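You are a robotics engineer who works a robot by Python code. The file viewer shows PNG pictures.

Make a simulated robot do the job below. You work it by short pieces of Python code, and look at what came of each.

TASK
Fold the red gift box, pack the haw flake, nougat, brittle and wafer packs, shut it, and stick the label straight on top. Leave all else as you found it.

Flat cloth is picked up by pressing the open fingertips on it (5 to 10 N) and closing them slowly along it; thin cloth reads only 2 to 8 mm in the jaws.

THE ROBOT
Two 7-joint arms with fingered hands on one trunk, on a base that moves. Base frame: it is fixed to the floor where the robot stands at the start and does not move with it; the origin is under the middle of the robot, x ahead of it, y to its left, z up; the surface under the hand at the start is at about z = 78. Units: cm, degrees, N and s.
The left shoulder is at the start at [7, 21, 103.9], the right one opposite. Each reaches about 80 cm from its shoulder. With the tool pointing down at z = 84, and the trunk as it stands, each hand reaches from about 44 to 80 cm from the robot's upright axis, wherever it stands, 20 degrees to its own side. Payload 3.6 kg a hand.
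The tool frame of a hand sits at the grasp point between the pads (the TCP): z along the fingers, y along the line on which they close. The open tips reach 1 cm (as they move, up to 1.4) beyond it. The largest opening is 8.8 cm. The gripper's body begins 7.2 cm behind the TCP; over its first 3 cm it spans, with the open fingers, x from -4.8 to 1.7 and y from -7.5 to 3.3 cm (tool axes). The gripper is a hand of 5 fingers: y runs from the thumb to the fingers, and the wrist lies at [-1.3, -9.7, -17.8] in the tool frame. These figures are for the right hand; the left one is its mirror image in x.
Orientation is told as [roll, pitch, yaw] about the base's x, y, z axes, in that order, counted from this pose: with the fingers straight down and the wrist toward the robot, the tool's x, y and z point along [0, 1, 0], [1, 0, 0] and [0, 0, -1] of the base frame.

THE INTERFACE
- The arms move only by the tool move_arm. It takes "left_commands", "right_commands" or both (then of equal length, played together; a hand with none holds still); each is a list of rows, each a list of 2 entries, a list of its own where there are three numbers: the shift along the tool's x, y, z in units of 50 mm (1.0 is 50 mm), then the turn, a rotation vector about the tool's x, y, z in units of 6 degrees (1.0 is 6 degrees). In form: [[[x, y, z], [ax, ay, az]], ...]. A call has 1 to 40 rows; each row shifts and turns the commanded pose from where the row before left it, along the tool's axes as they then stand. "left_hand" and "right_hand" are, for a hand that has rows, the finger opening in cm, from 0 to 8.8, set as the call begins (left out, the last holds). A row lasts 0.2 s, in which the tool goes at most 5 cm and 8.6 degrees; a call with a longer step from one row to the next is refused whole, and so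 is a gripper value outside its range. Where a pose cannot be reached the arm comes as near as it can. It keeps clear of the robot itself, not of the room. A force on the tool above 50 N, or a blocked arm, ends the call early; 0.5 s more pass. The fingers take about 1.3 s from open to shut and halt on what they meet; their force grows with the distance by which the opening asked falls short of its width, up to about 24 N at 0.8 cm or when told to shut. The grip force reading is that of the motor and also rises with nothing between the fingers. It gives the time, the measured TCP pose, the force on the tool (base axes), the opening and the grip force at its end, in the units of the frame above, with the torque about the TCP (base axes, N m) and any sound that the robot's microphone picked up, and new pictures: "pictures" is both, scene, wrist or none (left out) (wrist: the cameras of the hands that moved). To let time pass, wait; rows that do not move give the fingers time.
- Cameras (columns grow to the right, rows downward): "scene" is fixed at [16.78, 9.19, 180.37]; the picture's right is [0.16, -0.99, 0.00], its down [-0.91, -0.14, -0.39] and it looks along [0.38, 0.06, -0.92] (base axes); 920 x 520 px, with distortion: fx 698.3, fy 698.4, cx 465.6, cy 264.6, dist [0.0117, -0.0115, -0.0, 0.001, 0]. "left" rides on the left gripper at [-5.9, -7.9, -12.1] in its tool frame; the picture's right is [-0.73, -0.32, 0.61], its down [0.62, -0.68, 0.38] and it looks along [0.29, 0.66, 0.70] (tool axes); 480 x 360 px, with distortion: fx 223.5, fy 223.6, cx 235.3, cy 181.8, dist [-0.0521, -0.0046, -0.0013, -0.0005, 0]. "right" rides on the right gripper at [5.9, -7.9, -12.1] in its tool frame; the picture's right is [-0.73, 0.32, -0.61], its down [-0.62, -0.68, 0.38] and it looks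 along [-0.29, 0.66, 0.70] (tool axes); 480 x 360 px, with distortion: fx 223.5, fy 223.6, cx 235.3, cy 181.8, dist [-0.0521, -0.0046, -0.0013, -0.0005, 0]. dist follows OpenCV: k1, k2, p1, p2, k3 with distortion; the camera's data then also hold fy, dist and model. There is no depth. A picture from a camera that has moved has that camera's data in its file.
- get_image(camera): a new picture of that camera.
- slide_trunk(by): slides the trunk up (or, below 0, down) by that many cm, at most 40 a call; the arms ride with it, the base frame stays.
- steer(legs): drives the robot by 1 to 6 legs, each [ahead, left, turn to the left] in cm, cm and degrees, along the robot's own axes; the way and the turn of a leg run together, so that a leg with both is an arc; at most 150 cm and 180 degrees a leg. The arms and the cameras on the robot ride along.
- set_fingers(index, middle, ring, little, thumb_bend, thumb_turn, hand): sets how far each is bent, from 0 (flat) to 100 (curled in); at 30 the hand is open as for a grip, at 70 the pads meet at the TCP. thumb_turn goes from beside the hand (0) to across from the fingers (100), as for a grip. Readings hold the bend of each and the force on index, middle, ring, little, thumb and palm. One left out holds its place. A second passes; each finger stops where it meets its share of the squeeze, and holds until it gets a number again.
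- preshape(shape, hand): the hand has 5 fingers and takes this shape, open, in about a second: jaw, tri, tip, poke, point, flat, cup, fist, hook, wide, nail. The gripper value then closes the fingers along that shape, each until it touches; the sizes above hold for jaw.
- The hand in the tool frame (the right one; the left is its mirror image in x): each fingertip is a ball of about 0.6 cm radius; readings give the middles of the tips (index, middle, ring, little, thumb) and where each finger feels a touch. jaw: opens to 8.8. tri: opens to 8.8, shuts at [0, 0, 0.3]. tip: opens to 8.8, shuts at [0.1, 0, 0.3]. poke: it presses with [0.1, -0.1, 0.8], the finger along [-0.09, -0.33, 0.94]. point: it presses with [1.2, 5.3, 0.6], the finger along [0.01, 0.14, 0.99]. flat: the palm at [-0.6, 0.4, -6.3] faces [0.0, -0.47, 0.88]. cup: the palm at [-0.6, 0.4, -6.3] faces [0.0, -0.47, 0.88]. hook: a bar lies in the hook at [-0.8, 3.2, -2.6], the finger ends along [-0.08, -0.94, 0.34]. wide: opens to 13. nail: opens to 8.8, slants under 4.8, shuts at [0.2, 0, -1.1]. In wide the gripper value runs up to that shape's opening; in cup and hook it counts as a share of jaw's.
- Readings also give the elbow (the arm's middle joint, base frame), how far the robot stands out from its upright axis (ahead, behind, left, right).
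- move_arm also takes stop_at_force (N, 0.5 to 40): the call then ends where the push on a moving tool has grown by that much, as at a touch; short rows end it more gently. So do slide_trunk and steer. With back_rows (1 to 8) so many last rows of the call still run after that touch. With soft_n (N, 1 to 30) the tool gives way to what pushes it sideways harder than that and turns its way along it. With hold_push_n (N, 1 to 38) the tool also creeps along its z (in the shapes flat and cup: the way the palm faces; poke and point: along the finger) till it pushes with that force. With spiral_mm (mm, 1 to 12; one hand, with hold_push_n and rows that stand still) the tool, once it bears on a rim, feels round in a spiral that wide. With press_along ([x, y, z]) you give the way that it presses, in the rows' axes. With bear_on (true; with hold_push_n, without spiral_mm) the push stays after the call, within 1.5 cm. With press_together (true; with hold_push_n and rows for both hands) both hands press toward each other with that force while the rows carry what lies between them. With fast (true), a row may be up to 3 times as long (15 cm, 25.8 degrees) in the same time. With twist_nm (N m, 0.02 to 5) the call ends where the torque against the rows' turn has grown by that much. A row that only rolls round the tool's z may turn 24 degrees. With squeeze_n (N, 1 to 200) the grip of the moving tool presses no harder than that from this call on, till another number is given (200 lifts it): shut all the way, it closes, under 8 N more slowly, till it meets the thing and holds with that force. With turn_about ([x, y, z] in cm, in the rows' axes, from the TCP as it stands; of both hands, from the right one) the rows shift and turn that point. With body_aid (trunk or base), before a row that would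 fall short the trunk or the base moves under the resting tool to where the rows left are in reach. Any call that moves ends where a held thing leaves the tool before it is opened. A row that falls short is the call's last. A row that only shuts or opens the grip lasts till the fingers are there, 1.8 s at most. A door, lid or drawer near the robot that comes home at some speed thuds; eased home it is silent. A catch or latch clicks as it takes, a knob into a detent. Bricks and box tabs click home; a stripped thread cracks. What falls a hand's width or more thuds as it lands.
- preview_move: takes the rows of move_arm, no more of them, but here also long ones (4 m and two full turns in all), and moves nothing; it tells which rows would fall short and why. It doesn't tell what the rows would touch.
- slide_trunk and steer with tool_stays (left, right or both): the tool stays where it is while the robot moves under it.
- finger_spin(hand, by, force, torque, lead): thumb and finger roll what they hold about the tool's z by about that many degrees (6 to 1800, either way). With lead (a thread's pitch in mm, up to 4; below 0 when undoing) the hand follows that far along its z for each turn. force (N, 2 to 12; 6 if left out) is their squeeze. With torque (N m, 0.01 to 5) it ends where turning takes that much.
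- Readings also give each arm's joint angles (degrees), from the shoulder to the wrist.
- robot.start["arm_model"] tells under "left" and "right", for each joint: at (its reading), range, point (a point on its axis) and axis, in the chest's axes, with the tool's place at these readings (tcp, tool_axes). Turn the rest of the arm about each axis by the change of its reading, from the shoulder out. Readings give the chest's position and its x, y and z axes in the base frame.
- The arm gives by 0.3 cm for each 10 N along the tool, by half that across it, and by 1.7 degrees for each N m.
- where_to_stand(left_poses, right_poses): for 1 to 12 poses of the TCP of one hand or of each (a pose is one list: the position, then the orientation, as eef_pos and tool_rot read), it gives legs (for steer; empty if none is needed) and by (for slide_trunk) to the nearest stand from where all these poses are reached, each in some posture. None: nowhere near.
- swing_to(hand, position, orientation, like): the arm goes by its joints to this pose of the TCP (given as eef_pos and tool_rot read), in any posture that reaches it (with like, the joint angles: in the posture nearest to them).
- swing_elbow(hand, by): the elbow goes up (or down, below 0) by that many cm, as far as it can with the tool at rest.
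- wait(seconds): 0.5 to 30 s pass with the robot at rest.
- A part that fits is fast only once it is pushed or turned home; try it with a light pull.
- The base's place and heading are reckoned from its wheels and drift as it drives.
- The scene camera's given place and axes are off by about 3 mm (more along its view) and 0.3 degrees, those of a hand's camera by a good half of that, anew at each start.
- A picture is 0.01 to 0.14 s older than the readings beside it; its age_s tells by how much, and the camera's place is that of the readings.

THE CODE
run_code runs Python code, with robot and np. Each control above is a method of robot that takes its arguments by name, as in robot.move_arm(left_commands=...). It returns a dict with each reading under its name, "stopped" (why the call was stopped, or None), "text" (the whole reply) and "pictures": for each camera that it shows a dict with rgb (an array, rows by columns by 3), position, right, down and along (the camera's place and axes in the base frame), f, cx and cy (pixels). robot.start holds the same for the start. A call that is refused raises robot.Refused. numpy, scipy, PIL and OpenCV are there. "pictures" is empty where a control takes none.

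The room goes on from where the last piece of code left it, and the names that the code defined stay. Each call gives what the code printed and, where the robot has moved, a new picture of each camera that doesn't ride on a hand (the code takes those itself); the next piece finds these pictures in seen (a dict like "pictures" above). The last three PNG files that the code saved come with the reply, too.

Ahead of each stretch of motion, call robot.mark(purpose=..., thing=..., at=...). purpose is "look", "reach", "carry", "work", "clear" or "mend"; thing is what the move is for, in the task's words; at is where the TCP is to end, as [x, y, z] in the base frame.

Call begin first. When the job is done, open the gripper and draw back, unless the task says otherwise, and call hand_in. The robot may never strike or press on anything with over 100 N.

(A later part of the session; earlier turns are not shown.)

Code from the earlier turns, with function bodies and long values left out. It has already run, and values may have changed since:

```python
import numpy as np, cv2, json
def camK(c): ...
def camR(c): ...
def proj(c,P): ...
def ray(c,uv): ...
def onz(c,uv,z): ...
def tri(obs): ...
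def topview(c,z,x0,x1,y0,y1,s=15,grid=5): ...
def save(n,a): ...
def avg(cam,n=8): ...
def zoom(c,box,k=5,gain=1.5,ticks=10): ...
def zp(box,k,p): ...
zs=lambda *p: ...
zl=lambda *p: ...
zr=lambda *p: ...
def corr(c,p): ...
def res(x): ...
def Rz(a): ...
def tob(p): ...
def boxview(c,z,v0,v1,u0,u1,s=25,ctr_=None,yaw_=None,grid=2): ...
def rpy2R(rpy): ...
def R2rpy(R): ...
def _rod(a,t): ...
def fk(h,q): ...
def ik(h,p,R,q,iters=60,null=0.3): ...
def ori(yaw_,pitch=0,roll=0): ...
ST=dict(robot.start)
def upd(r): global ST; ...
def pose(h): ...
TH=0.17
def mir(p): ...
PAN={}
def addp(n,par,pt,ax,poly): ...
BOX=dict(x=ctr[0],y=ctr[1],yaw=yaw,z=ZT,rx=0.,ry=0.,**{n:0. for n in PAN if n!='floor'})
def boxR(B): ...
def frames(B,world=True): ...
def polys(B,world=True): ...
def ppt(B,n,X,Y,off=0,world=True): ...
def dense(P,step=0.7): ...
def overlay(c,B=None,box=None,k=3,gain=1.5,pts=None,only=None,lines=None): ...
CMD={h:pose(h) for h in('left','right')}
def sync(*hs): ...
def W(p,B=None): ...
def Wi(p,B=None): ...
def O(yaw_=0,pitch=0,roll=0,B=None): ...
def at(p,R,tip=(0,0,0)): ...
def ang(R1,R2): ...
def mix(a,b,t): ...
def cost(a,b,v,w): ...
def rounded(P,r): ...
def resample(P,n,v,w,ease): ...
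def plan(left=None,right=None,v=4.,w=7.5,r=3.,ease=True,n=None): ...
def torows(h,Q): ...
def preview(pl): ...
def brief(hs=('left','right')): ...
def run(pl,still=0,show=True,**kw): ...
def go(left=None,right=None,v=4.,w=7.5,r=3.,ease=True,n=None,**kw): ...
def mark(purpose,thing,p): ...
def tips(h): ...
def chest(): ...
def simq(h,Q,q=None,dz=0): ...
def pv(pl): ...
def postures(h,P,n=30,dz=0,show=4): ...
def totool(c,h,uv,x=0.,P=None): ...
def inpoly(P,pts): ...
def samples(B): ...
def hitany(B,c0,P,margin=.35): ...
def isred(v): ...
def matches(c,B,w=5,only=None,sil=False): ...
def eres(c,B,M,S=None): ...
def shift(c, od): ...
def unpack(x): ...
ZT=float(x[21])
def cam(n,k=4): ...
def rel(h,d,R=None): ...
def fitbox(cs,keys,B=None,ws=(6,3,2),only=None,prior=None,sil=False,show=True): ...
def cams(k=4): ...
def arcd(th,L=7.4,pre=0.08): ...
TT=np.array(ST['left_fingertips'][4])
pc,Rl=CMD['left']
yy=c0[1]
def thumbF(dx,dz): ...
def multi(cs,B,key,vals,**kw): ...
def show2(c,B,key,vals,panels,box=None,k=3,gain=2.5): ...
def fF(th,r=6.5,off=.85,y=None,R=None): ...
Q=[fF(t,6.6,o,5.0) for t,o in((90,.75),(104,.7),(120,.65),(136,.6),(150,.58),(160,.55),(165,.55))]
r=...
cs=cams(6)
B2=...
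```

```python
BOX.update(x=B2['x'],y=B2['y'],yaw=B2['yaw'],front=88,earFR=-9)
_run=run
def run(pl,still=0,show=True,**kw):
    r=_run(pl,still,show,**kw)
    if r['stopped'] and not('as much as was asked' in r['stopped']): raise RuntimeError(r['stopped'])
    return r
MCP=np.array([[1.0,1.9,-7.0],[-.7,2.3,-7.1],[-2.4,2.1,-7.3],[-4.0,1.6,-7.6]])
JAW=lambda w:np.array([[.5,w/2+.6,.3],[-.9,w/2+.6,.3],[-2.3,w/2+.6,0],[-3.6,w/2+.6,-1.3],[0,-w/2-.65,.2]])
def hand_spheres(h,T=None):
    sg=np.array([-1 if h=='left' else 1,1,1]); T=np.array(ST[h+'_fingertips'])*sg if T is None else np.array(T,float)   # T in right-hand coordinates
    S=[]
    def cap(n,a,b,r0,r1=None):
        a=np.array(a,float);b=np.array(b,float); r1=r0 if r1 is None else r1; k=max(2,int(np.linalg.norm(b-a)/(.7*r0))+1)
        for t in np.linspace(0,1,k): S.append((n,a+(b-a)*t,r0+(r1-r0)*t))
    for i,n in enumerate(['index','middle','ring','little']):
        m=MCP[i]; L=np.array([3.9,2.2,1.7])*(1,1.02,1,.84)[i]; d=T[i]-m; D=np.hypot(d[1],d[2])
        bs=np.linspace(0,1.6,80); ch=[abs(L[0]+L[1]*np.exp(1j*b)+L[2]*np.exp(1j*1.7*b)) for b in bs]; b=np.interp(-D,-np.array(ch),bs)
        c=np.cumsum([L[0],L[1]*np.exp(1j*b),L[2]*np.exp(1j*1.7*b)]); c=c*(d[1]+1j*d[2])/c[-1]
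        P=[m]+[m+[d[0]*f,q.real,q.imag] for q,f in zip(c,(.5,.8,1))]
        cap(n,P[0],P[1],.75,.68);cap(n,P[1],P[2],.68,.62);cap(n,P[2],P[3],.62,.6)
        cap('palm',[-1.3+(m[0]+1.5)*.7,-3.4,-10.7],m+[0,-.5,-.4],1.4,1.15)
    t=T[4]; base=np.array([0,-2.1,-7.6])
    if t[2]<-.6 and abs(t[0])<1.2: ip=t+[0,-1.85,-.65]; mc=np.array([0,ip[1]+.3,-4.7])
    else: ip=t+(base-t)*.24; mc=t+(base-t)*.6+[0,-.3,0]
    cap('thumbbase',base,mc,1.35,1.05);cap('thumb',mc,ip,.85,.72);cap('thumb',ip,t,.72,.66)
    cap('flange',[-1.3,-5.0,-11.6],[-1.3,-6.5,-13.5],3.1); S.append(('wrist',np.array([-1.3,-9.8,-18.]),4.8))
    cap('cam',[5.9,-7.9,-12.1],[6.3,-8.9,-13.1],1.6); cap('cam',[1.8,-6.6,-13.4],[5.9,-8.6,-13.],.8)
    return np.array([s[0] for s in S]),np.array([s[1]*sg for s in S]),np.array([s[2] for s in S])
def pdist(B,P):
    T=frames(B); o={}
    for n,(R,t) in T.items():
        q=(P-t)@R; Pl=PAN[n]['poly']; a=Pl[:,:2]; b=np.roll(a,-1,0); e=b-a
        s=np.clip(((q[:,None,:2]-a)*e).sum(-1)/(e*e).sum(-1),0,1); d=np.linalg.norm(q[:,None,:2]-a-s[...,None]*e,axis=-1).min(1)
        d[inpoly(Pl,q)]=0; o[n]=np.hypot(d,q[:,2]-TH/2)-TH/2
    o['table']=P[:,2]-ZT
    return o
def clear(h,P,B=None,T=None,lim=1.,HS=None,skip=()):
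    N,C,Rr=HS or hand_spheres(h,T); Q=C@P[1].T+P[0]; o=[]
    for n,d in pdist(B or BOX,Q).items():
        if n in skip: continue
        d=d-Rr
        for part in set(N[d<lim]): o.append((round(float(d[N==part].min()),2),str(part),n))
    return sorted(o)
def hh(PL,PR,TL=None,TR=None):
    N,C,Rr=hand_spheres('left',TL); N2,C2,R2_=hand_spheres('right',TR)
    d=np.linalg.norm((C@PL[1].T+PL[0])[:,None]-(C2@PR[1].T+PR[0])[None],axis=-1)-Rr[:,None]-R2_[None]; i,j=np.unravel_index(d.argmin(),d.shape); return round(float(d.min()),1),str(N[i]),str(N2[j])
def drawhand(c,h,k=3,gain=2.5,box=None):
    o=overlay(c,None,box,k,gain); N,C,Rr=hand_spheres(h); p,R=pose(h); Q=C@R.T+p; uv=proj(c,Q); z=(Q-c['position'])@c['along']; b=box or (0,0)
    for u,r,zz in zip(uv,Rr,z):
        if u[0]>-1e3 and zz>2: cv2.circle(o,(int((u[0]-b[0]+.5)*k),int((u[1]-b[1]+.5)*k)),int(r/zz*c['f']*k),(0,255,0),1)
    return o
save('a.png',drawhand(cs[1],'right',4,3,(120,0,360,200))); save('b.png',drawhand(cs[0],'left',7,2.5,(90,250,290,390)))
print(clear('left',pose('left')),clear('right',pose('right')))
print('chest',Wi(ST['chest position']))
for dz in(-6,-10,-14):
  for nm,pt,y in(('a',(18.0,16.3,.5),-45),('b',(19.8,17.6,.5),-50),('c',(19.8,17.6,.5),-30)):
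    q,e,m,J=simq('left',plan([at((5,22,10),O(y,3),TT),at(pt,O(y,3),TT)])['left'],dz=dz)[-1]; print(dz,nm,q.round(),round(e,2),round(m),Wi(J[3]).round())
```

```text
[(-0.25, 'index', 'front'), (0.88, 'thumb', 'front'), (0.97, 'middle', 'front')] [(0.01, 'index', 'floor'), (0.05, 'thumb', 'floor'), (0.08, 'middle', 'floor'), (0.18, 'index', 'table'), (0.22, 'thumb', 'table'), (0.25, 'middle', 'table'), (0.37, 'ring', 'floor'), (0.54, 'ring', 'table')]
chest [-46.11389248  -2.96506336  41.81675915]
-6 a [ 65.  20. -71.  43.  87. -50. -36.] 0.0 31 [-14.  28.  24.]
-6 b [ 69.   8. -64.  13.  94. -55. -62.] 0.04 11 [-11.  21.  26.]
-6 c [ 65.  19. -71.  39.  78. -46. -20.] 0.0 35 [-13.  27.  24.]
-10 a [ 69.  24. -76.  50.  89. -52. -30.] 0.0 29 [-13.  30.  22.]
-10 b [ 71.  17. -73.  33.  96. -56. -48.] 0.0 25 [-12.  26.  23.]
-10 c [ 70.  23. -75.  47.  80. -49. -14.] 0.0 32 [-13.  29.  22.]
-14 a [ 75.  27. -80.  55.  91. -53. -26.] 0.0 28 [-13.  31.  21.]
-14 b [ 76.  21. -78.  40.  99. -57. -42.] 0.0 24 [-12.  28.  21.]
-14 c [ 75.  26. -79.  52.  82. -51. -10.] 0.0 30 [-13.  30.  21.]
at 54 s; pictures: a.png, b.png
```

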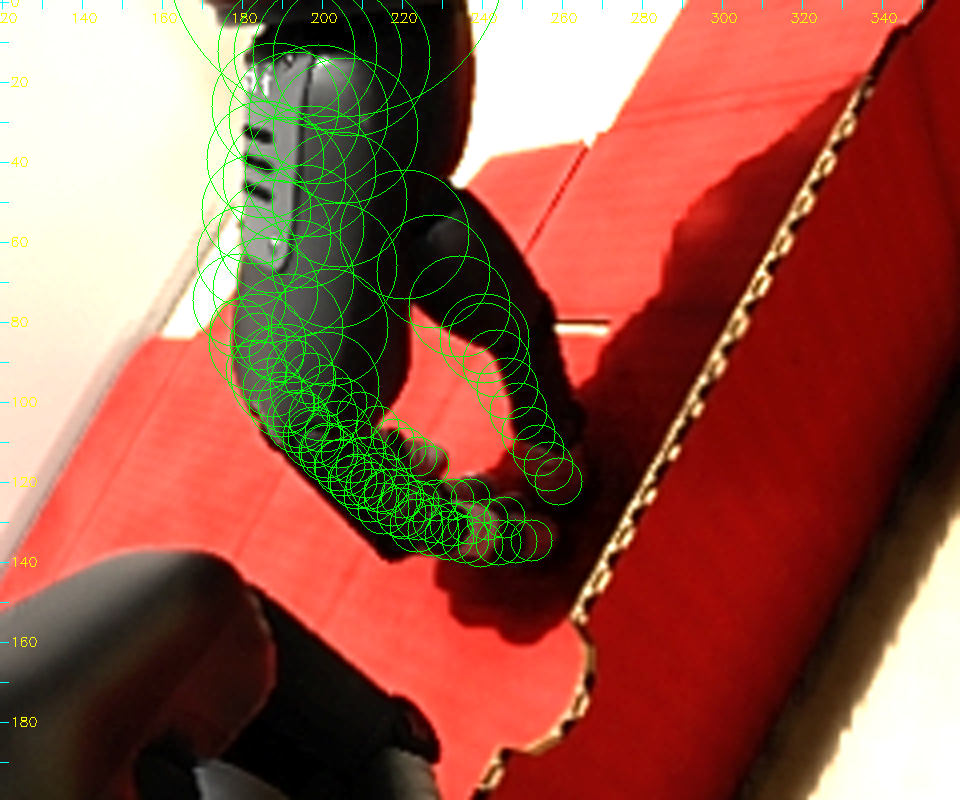

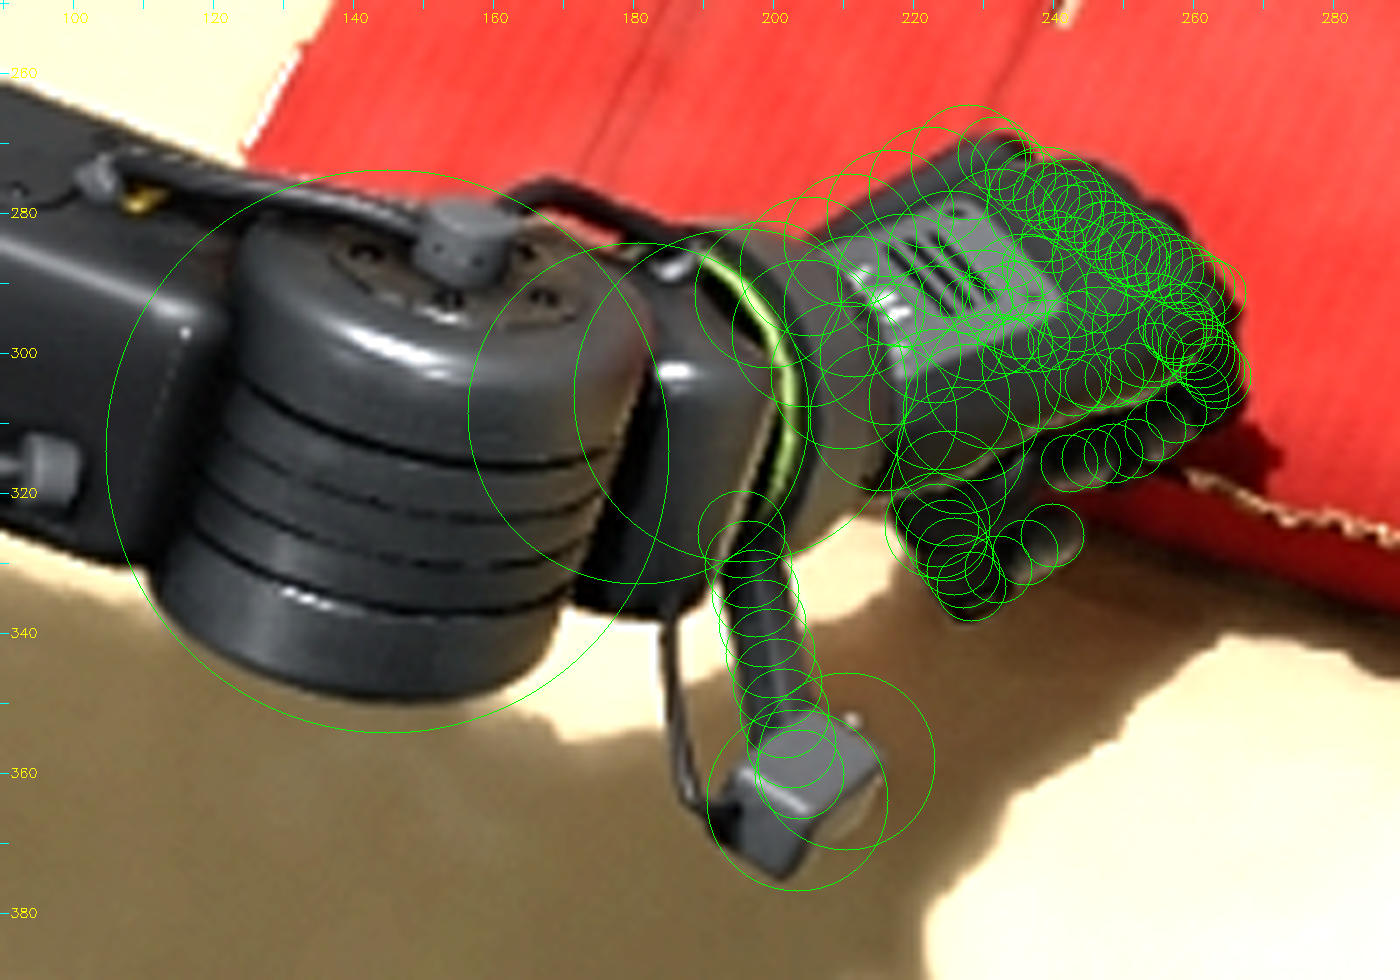

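```python
import inspect
_hs=hand_spheres
def hand_spheres(h,T=None):
    N,C,Rr=_hs(h,T); C=C.copy(); sg=np.array([-1 if h=='left' else 1,1,1]); Tt=np.array(ST[h+'_fingertips'])*sg if T is None else np.array(T,float)
    m=(N=='thumbbase')|(N=='thumb'); 
    if not(Tt[4][2]<-.6 and abs(Tt[4][0])<1.2): C[m,1]-=.8*np.clip((Tt[4][2]-C[m,2])/4,0,1)
    else: C[m,1]-=.6*np.clip((-4.7-C[m,2])/3,0,1)
    return N,C,Rr
sync('left'); Rd=O(-45,3)
mark('reach','red gift box',at((18.6,17.2,.5),Rd,TT)[0])
r=go([rel('left',(0,0,4)),at((14,18,15),Rd,TT)],r=3)
r=upd(robot.slide_trunk(by=-10,tool_stays='right')); print(r['stopped']); sync(); brief()
cs=cams(6)
B2=fitbox(cs,['x','y','yaw'],BOX,sil=True,ws=(4,2.5))
save('a.png',overlay(cs[0],B2,(100,70,500,430),4,1.6))
save('b.png',overlay(cs[1],B2,k=3,gain=2.5))
save('c.png',show2(cs[2],B2,'front',(70,80,90),['front']))
```

```text
t 56.6 stopped: None ["left joints allow a turn about the tool's z of: [40.0, -130.0]", 'stops so far: 1, the hardest at 52 N']
left box [15.65 16.55 13.46] rpy [ -0.2   3.  -44.8] err [ 0.05  0.23 -0.23] 0.3 F [0.1, -0.3, 0.2] w 1.31 ff [0.0, 0.0, 0.0, 0.0, 0.1, 0.0] q [87, 38, -103, 73, 102, -42, -18]
None
left box [15.64 16.43  3.54] rpy [ -0.1   3.1 -44.7] err [0. 0. 0.] 0.0 F [0.0, -0.6, 0.2] w 1.31 ff [0.0, 0.1, 0.0, 0.0, 0.1, 0.0] q [86, 38, -103, 73, 102, -42, -18]
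right box [ 0.93 -5.49  1.11] rpy [-0.4 -0.1 73.6] err [0. 0. 0.] 0.0 F [2.6, -1.0, 7.2] w 0.5 ff [3.1, 0.2, 0.0, 0.0, 3.1, 0.0] q [58, 41, -73, 108, 71, -55, -10]
{'x': 51.46, 'y': 39.72, 'yaw': -8.13} [(175, 0.27), (53, 0.81), (34, 0.22)]
at 59 s; pictures: scene, a.png, b.png, c.png
```

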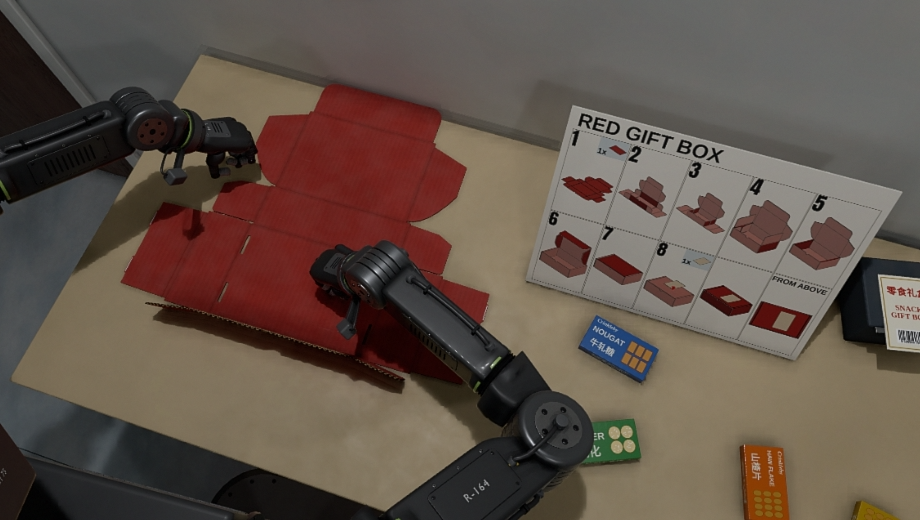

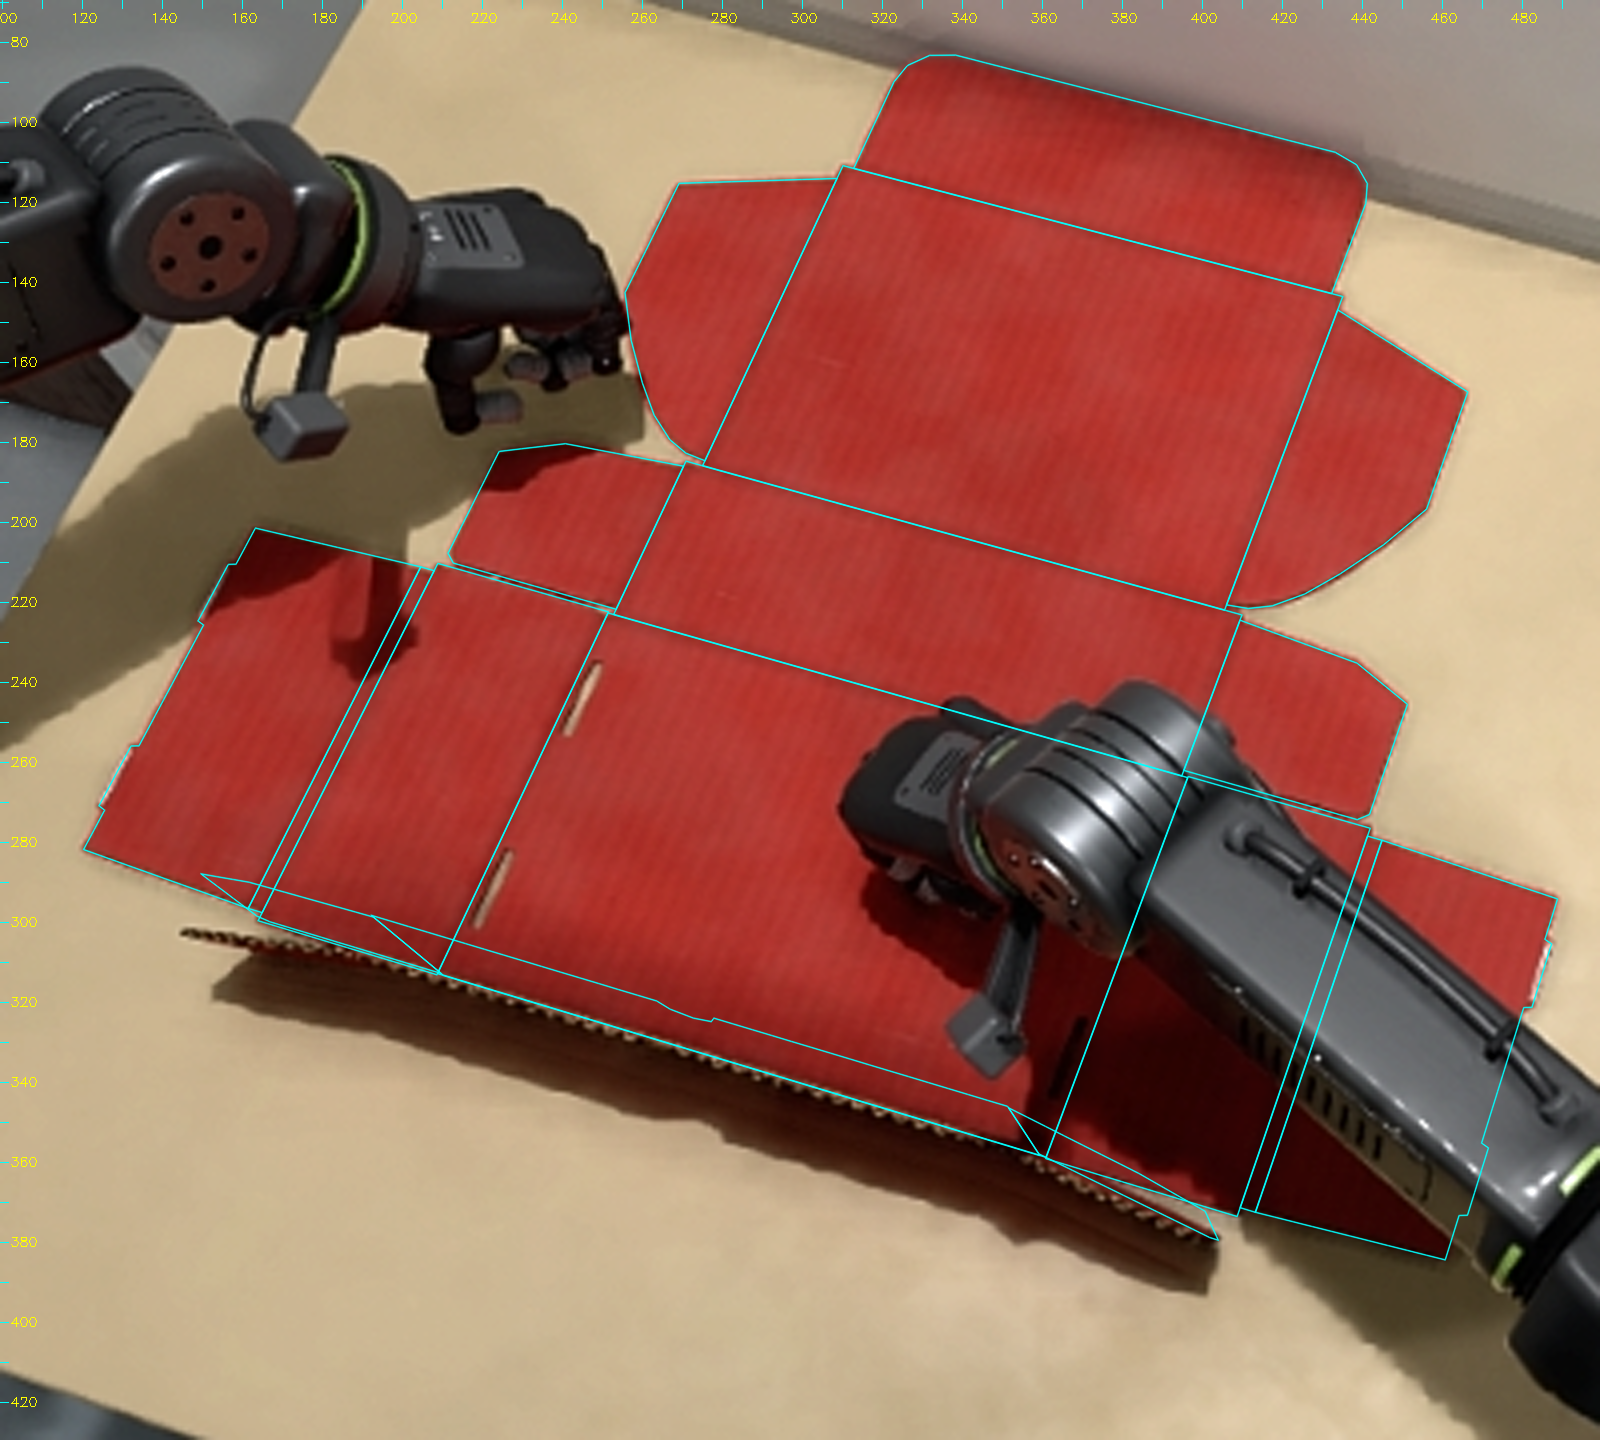

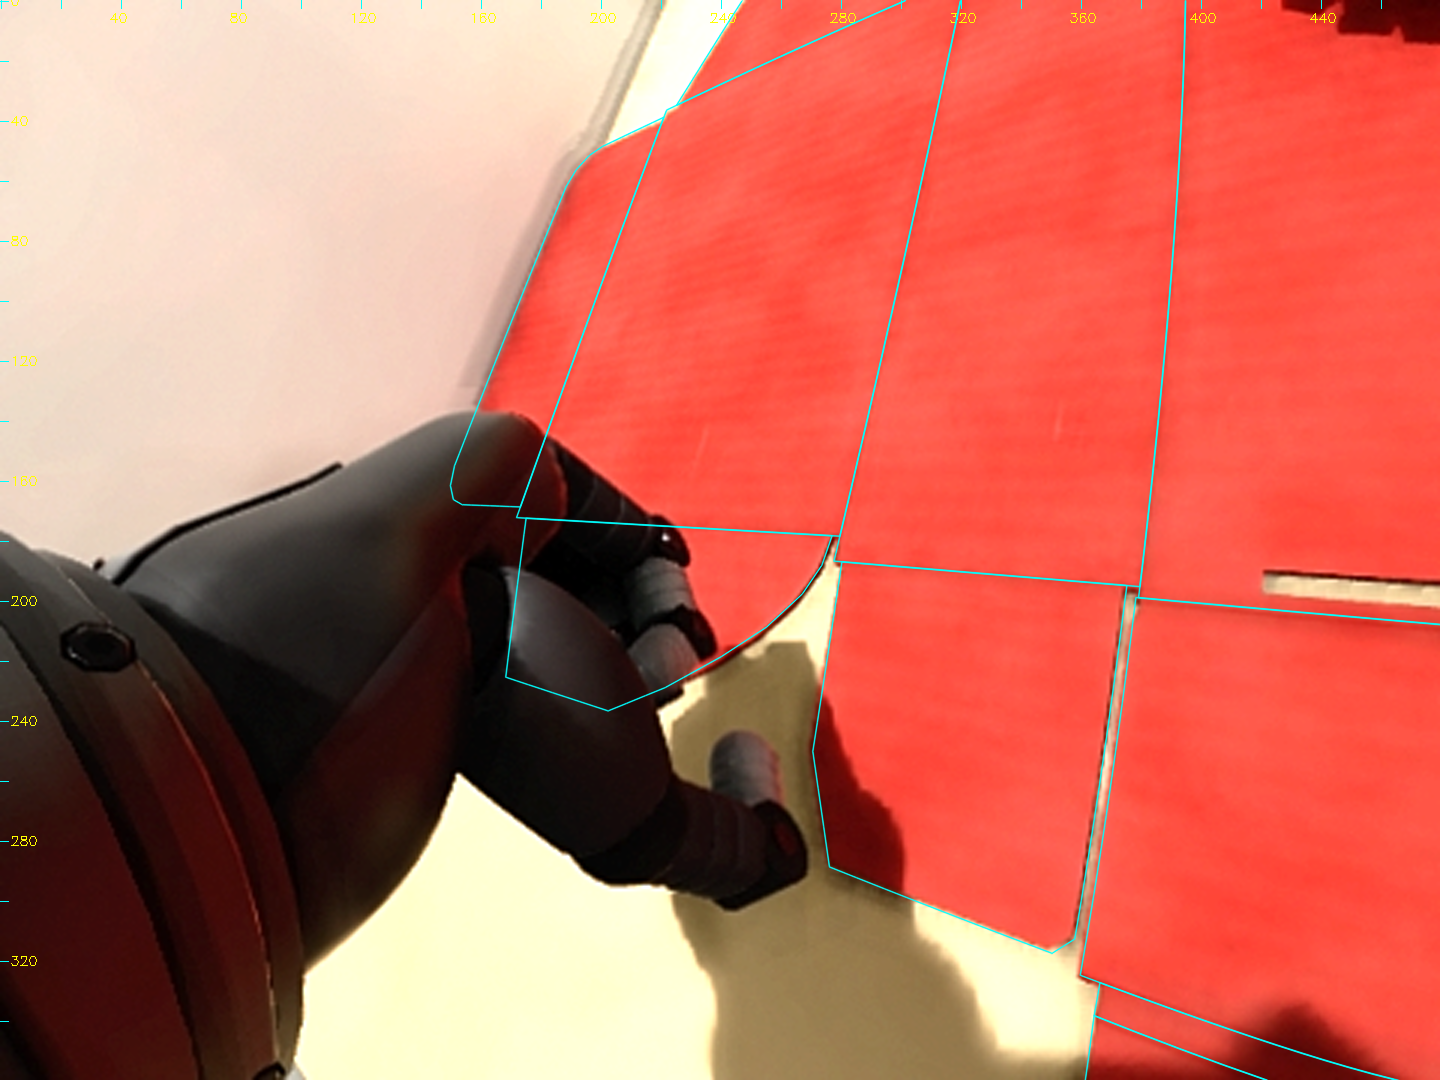

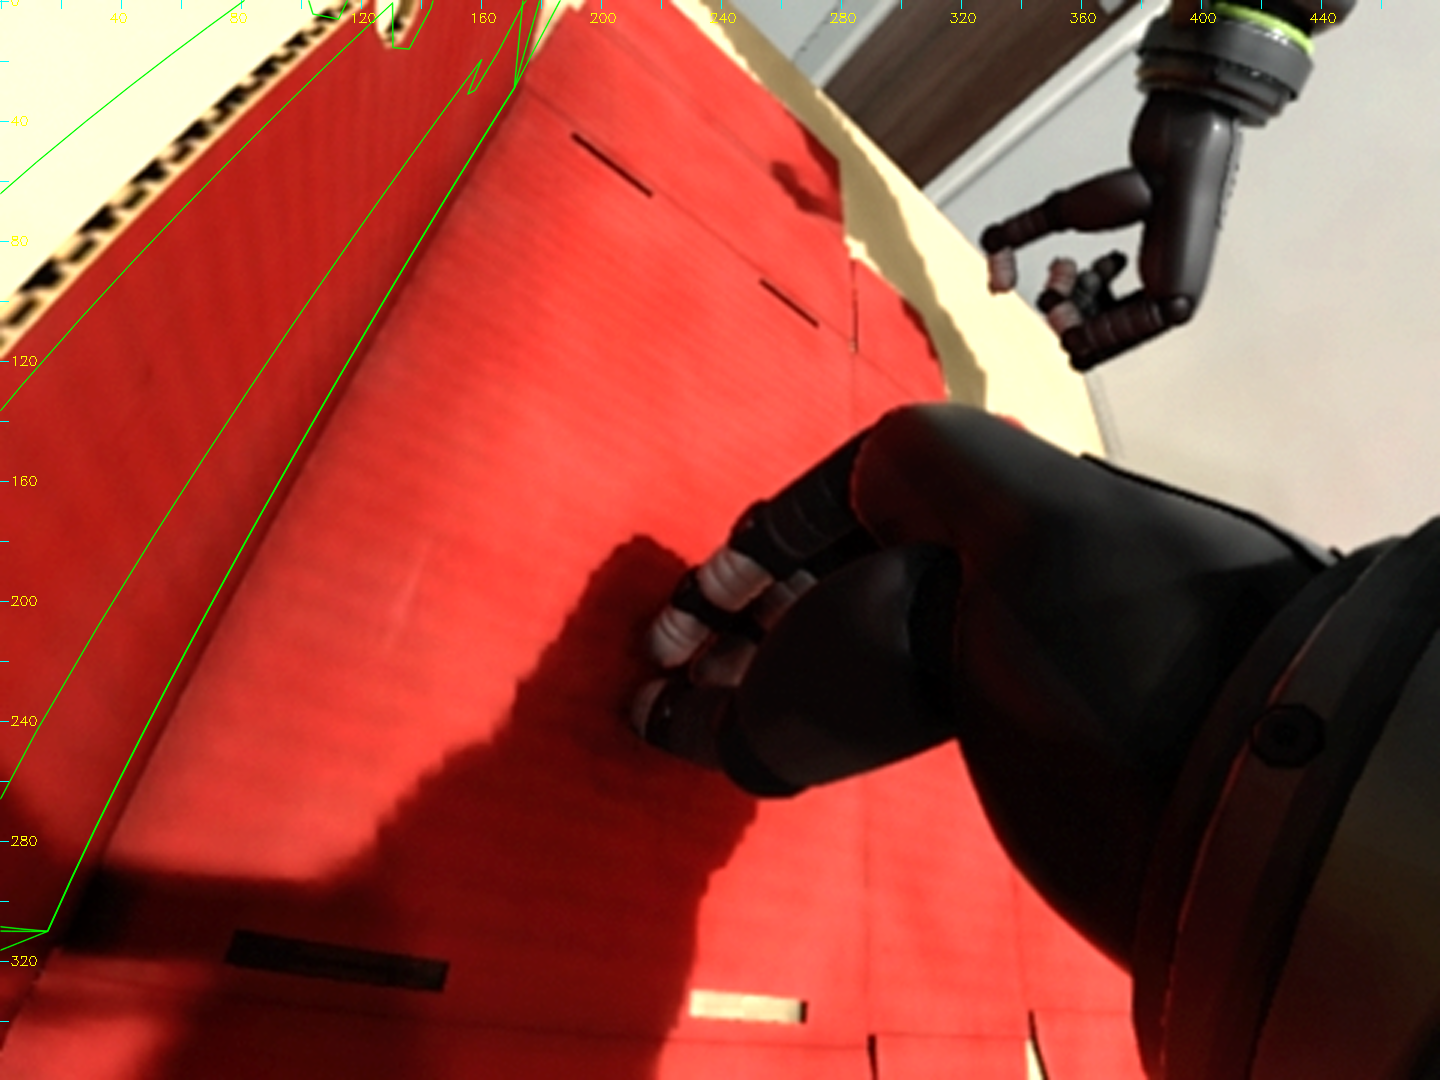

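```python
BOX.update(x=B2['x'],y=B2['y'],yaw=B2['yaw'],front=77,earFR=-10,earFL=-10)
r=go(right=[CMD['right']],n=1,still=6,hold_push_n=21,bear_on=True); sync('right')
Rd=O(-45,3); nin=np.array([.585,-.81,0])
r=go([at((18.2,17.6,1.8),Rd,TT),at((18.65,17.15,.8),Rd,TT)],v=1.2,r=.6); print(Wi(tips('left')[4]).round(2))
r=go([rel('left',(0,0,-.7))],n=8,ease=False,stop_at_force=3); print(Wi(tips('left')[4]).round(2),r.get('left_touch'))
cs=cams(4); save('a.png',overlay(cs[1],BOX,(180,140,340,330),6,4,pts=tips('left'),only=['dustL']))
```

```text
t 60.3 stopped: None ["right joints allow a turn about the tool's z of: [60.0, -110.0]", 'stops so far: 1, the hardest at 52 N']
right box [ 0.9  -5.57  1.11] rpy [-0.4  0.  73.6] err [-0.03 -0.04  0.  ] 0.1 F [0.0, -2.5, 20.7] w 0.46 ff [0.1, 0.1, 0.0, 0.1, 21.9, 0.1] q [58, 41, -73, 107, 71, -55, -10]
t 63.2 stopped: None ["left joints allow a turn about the tool's z of: [10.0, -20.0]", 'stops so far: 1, the hardest at 52 N']
left box [20.31 15.46 -0.49] rpy [  0.1   2.9 -45.2] err [ 0.03 -0.    0.02] 0.2 F [-0.5, 0.1, 0.2] w 1.31 ff [0.0, 0.0, 0.0, 0.0, 0.1, 0.0] q [78, 25, -96, 48, 108, -44, -34]
[18.51 17.16  0.67]
t 65.2 stopped: stopped in row 7 (left hand): the force on the tool changed by as much as was asked; the commanded pose now lies on the row's line, as far along as the tool got ["left joints allow a turn about the tool's z of: [10.0, -110.0]", 'stops so far: 1, the hardest at 52 N', "stopped in row 7 (left hand): the force on the tool changed by as much as was asked; the commanded pose now lies on the row's line, as far along as the tool got"]
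left box [20.25 15.59 -0.83] rpy [  0.2   2.9 -45.2] err [-0.01  0.13  0.38] 0.3 F [0.3, 0.1, 1.9] w 1.26 ff [0.1, 0.0, 0.0, 0.0, 0.9, 0.0] q [78, 24, -96, 47, 108, -45, -35]
[18.68 17.19  0.45] [None, None, None, None, [0.34, -2.0, -0.48]]
at 65 s; pictures: scene, a.png
```

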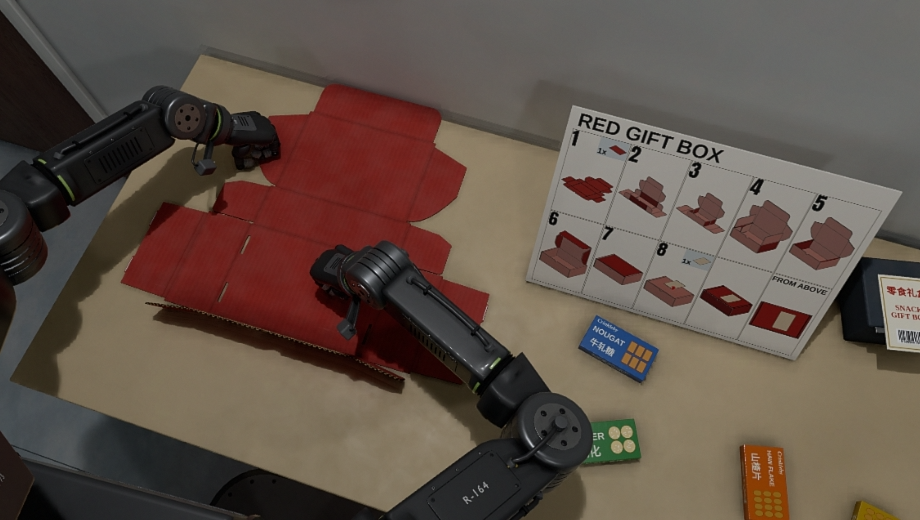

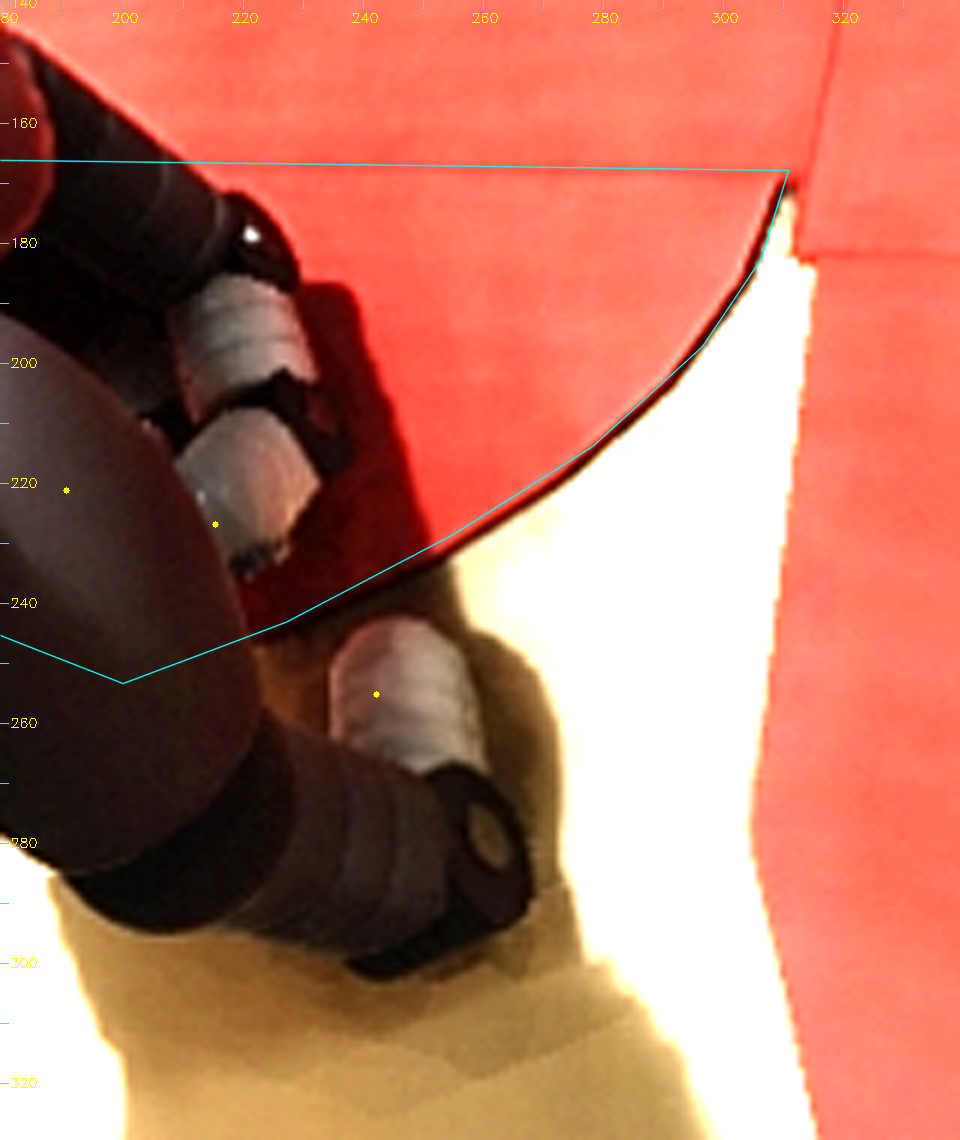

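```python
mark('work','red gift box',rel('left',nin*.95)[0])
r=go([rel('left',nin*.95)],n=6,ease=False,still=2,hold_push_n=3); print(Wi(tips('left')[4]).round(2),r.get('left_touch'),r['left_fingertips'][4])
cs=cams(4); B2=fitbox(cs,['x','y','yaw'],BOX,sil=True,ws=(4,2.5)); save('a.png',overlay(cs[1],BOX,(180,140,340,330),6,4,pts=tips('left'),only=['dustL']))
```

```text
t 67.0 stopped: None ["left joints allow a turn about the tool's z of: [10.0, -110.0]", 'stops so far: 1, the hardest at 52 N']
left box [20.82 14.97 -0.95] rpy [  0.1   3.  -45.2] err [ 0.04  0.15 -0.12] 0.1 F [-2.3, 0.5, 3.6] w 1.25 ff [0.0, 0.0, 0.0, 0.0, 3.2, 0.0] q [78, 22, -95, 44, 109, -45, -36]
[19.06 16.56  0.34] [None, None, None, None, [0.16, -2.01, -0.63]] [-0.13, -2.43, -1.17]
{'x': 51.44, 'y': 39.68, 'yaw': -8.01} [(167, 0.25), (23, 1.17), (49, 0.5)]
at 67 s; pictures: scene, a.png
```

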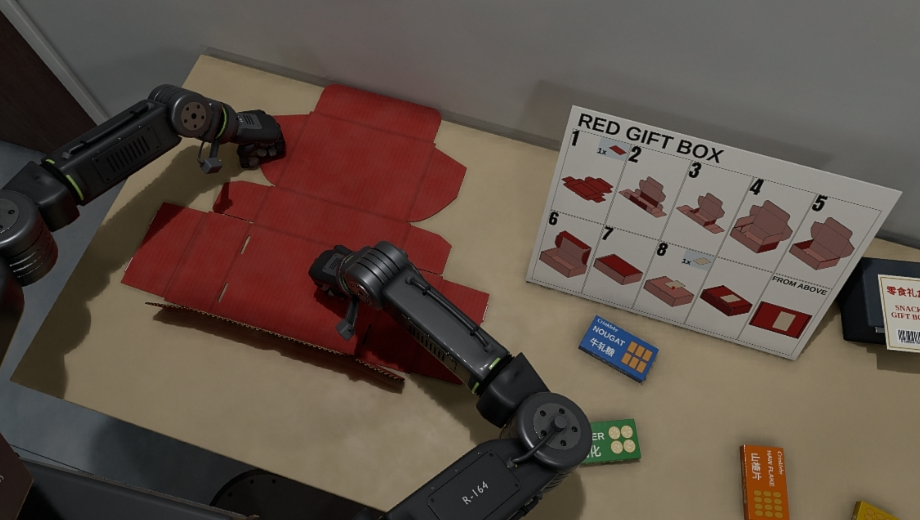

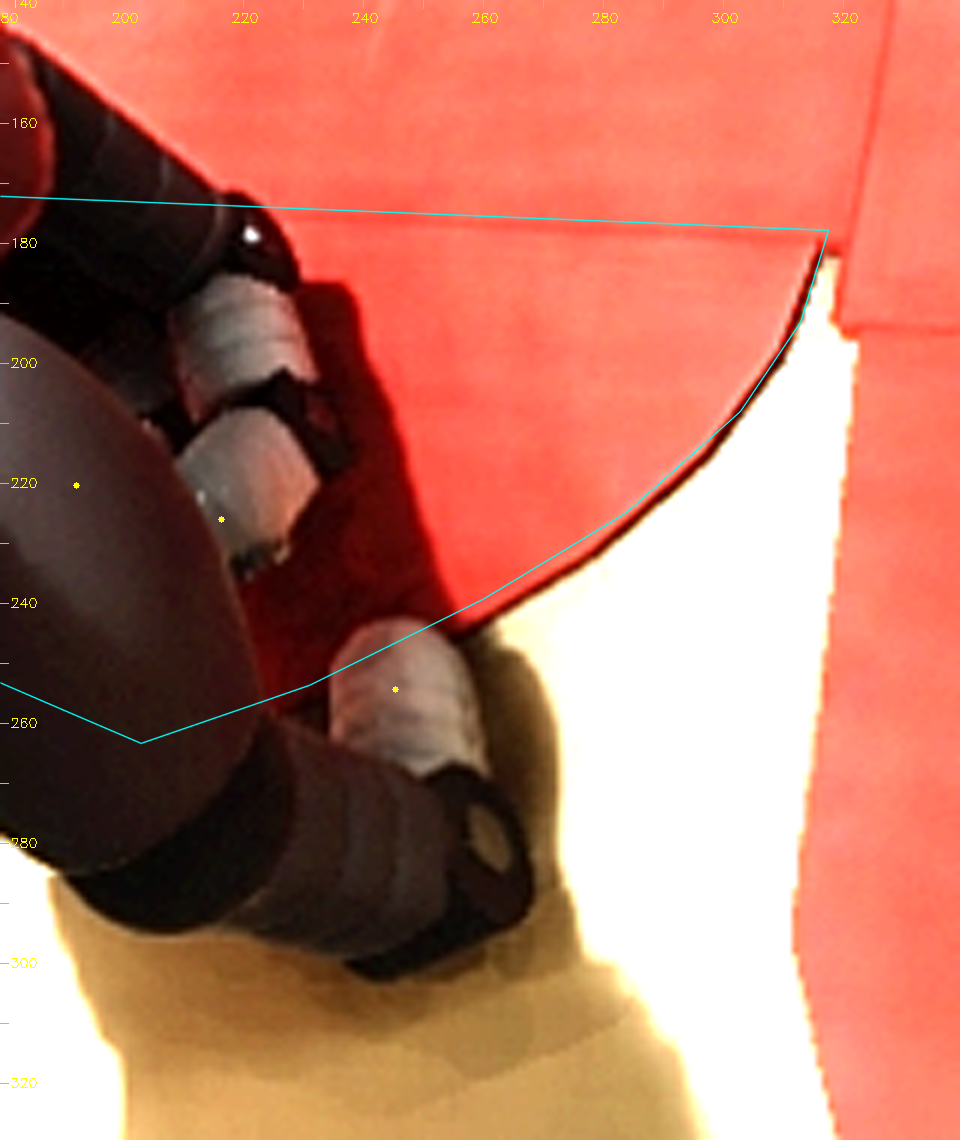

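```python
r=go([rel('left',nin*.22)],n=2,ease=False,still=1,hold_push_n=3); print(Wi(tips('left')[4]).round(2),r.get('left_touch'),r['left_fingertips'][4])
def about(P,pt,ax,th,frac=1.,tip=(0,0,0),d=(0,0,0)):
    # carry the tool point 'tip' round a box-frame axis; the hand turns by frac of it; d: extra shift, box frame, turned along
    Rb=Rz(BOX['yaw']); a=Rb@np.array(ax,float); c=W(pt); Rr=_rod(a,np.radians(th)); R2=_rod(a,np.radians(th*frac))@P[1]
    q=P[0]+P[1]@np.array(tip,float)+Rb@np.array(d,float); return (c+Rr@(q-c)-R2@np.array(tip,float),R2)
Pd=CMD['left']; NT=TT+[0,.3,.65]
def liftB(t,pre): return about(Pd,(8.1,0,-.2),(0,-1,0),t,1.,NT,nin*pre)
pl={'left':[liftB(t,p) for t,p in((1,.03),(3,.08),(6,.13),(9,.18),(13,.22),(17,.26))]}; pv(pl)
r=run(pl); print(Wi(tips('left')[4]).round(2),r.get('left_touch'),r['left_fingertips'][4]); brief(['right'])
cs=cams(4); B2=fitbox(cs,['x','y','yaw','back','dustL','lid'],{**BOX,'back':9,'dustL':5},sil=True,ws=(8,4,2.5),prior={'lid':3,'dustL':6}); save('a.png',overlay(cs[1],B2,k=3,gain=2.5))
```

```text
t 67.9 stopped: None ["left joints allow a turn about the tool's z of: [10.0, -110.0]", 'stops so far: 1, the hardest at 52 N']
left box [20.73 14.77 -0.84] rpy [  0.1   3.  -45.2] err [-0.18  0.15 -0.01] 0.1 F [-1.8, 2.6, 4.2] w 1.31 ff [0.0, 0.0, 0.1, 0.0, 5.3, 0.0] q [78, 22, -95, 44, 108, -45, -36]
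[19.03 16.46  0.51] [None, None, None, None, [0.16, -2.07, -0.69]] [-0.01, -2.47, -1.23]
6 rows; ['every row is in reach']
t 70.5 stopped: None ["left joints allow a turn about the tool's z of: [0.0, 0.0]", 'stops so far: 1, the hardest at 52 N']
left box [20.75 14.27  2.83] rpy [ 12.   -9.  -45.6] err [ 0.02 -0.17 -0.16] 0.4 F [0.2, 0.2, -0.1] w 1.32 ff [0.0, 0.0, 0.1, 0.0, 0.0, 0.0] q [83, 34, -102, 70, 88, -25, -13]
[18.64 15.91  3.44] None [-0.14, -2.53, -1.07]
right box [ 0.78 -5.71  1.18] rpy [-0.4  0.  73.6] err [-0.14 -0.12  0.07] 0.0 F [-0.1, -1.7, 21.7] w 0.4 ff [5.3, 0.4, 0.0, 0.0, 15.8, 0.0] q [58, 41, -73, 107, 71, -55, -10]
{'x': 51.53, 'y': 39.7, 'yaw': -8.05, 'back': 0.01, 'dustL': 1.38, 'lid': -0.55} [(167, 0.26), (30, 0.32), (46, 0.19)]
at 71 s; pictures: scene, a.png
```

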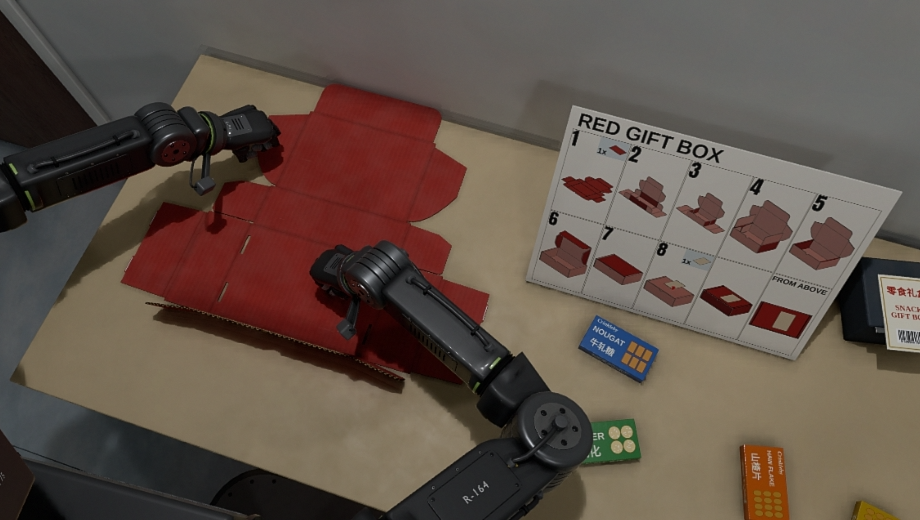

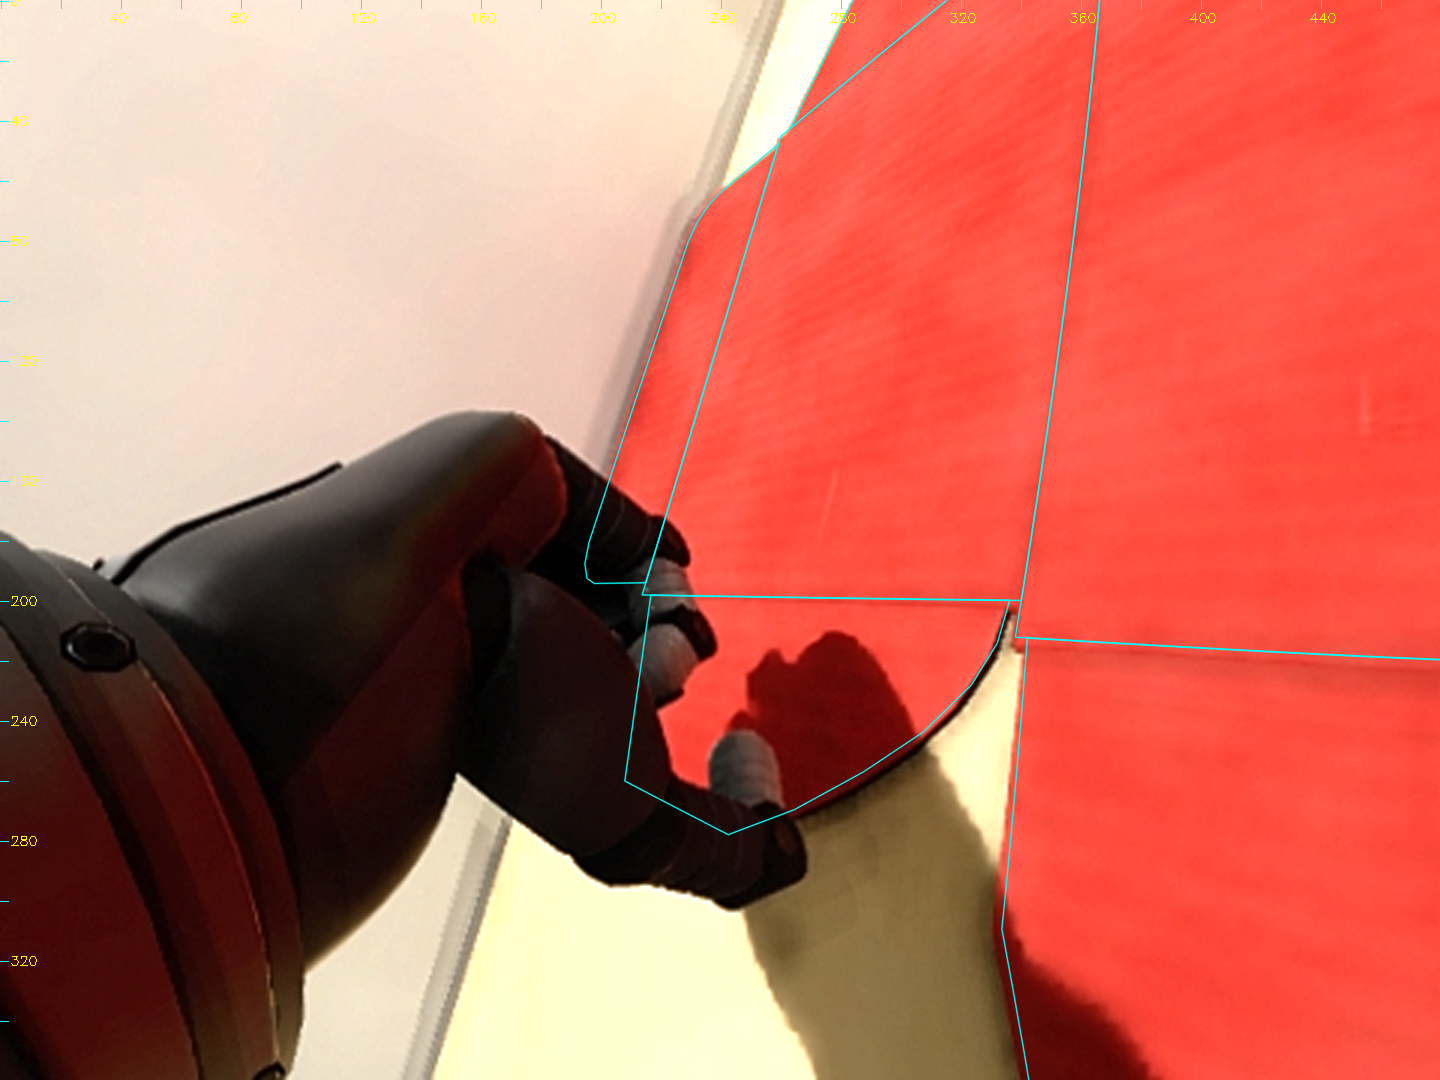

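```python
BOX.update(x=B2['x'],y=B2['y'],yaw=B2['yaw']); sync()
mark('mend','red gift box',rel('right',(-5,0,0))[0])
r=go(right=[rel('right',(0,0,.3))],n=1,still=3,hold_push_n=5); sync('right')
r=go(right=[rel('right',(-5,0,0))],v=.9,hold_push_n=5); sync('right')
cs=cams(4); B0_={**BOX}; B0_['x'],B0_['y']=W((-4.7,0,0))[:2]
B2=fitbox([cs[0]],['x','y','yaw'],B0_,sil=True,ws=(14,9,5,2.5)); B2=fitbox(cs,['x','y','yaw'],B2,sil=True,ws=(3,2.5))
save('a.png',overlay(cs[0],B2,(80,70,500,450),3,1.6))
```

```text
t 71.9 stopped: None ["right joints allow a turn about the tool's z of: [60.0, -110.0]", 'stops so far: 1, the hardest at 52 N']
right box [ 0.68 -5.72  1.19] rpy [-0.3 -0.1 73.5] err [-0.02 -0.02 -0.29] 0.2 F [0.4, 0.0, 3.7] w 0.46 ff [0.9, 0.4, 0.0, 0.0, 2.4, 0.0] q [58, 41, -73, 108, 71, -55, -10]
t 74.0 stopped: None ["right joints allow a turn about the tool's z of: [50.0, -170.0]", 'stops so far: 1, the hardest at 52 N']
right box [-4.19 -5.73  1.15] rpy [-0.4 -0.1 73.6] err [ 0.12 -0.03 -0.04] 0.1 F [2.0, -0.2, 6.2] w 0.44 ff [0.5, 0.0, 0.0, 0.0, 5.6, 0.0] q [55, 45, -74, 119, 64, -56, -1]
{'x': 48.91, 'y': 40.06, 'yaw': -8.1} [(61, 0.55)]
{'x': 48.92, 'y': 40.08, 'yaw': -8.13} [(61, 0.51), (7, 0.94), (19, 0.22)]
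at 74 s; pictures: scene, a.png
```

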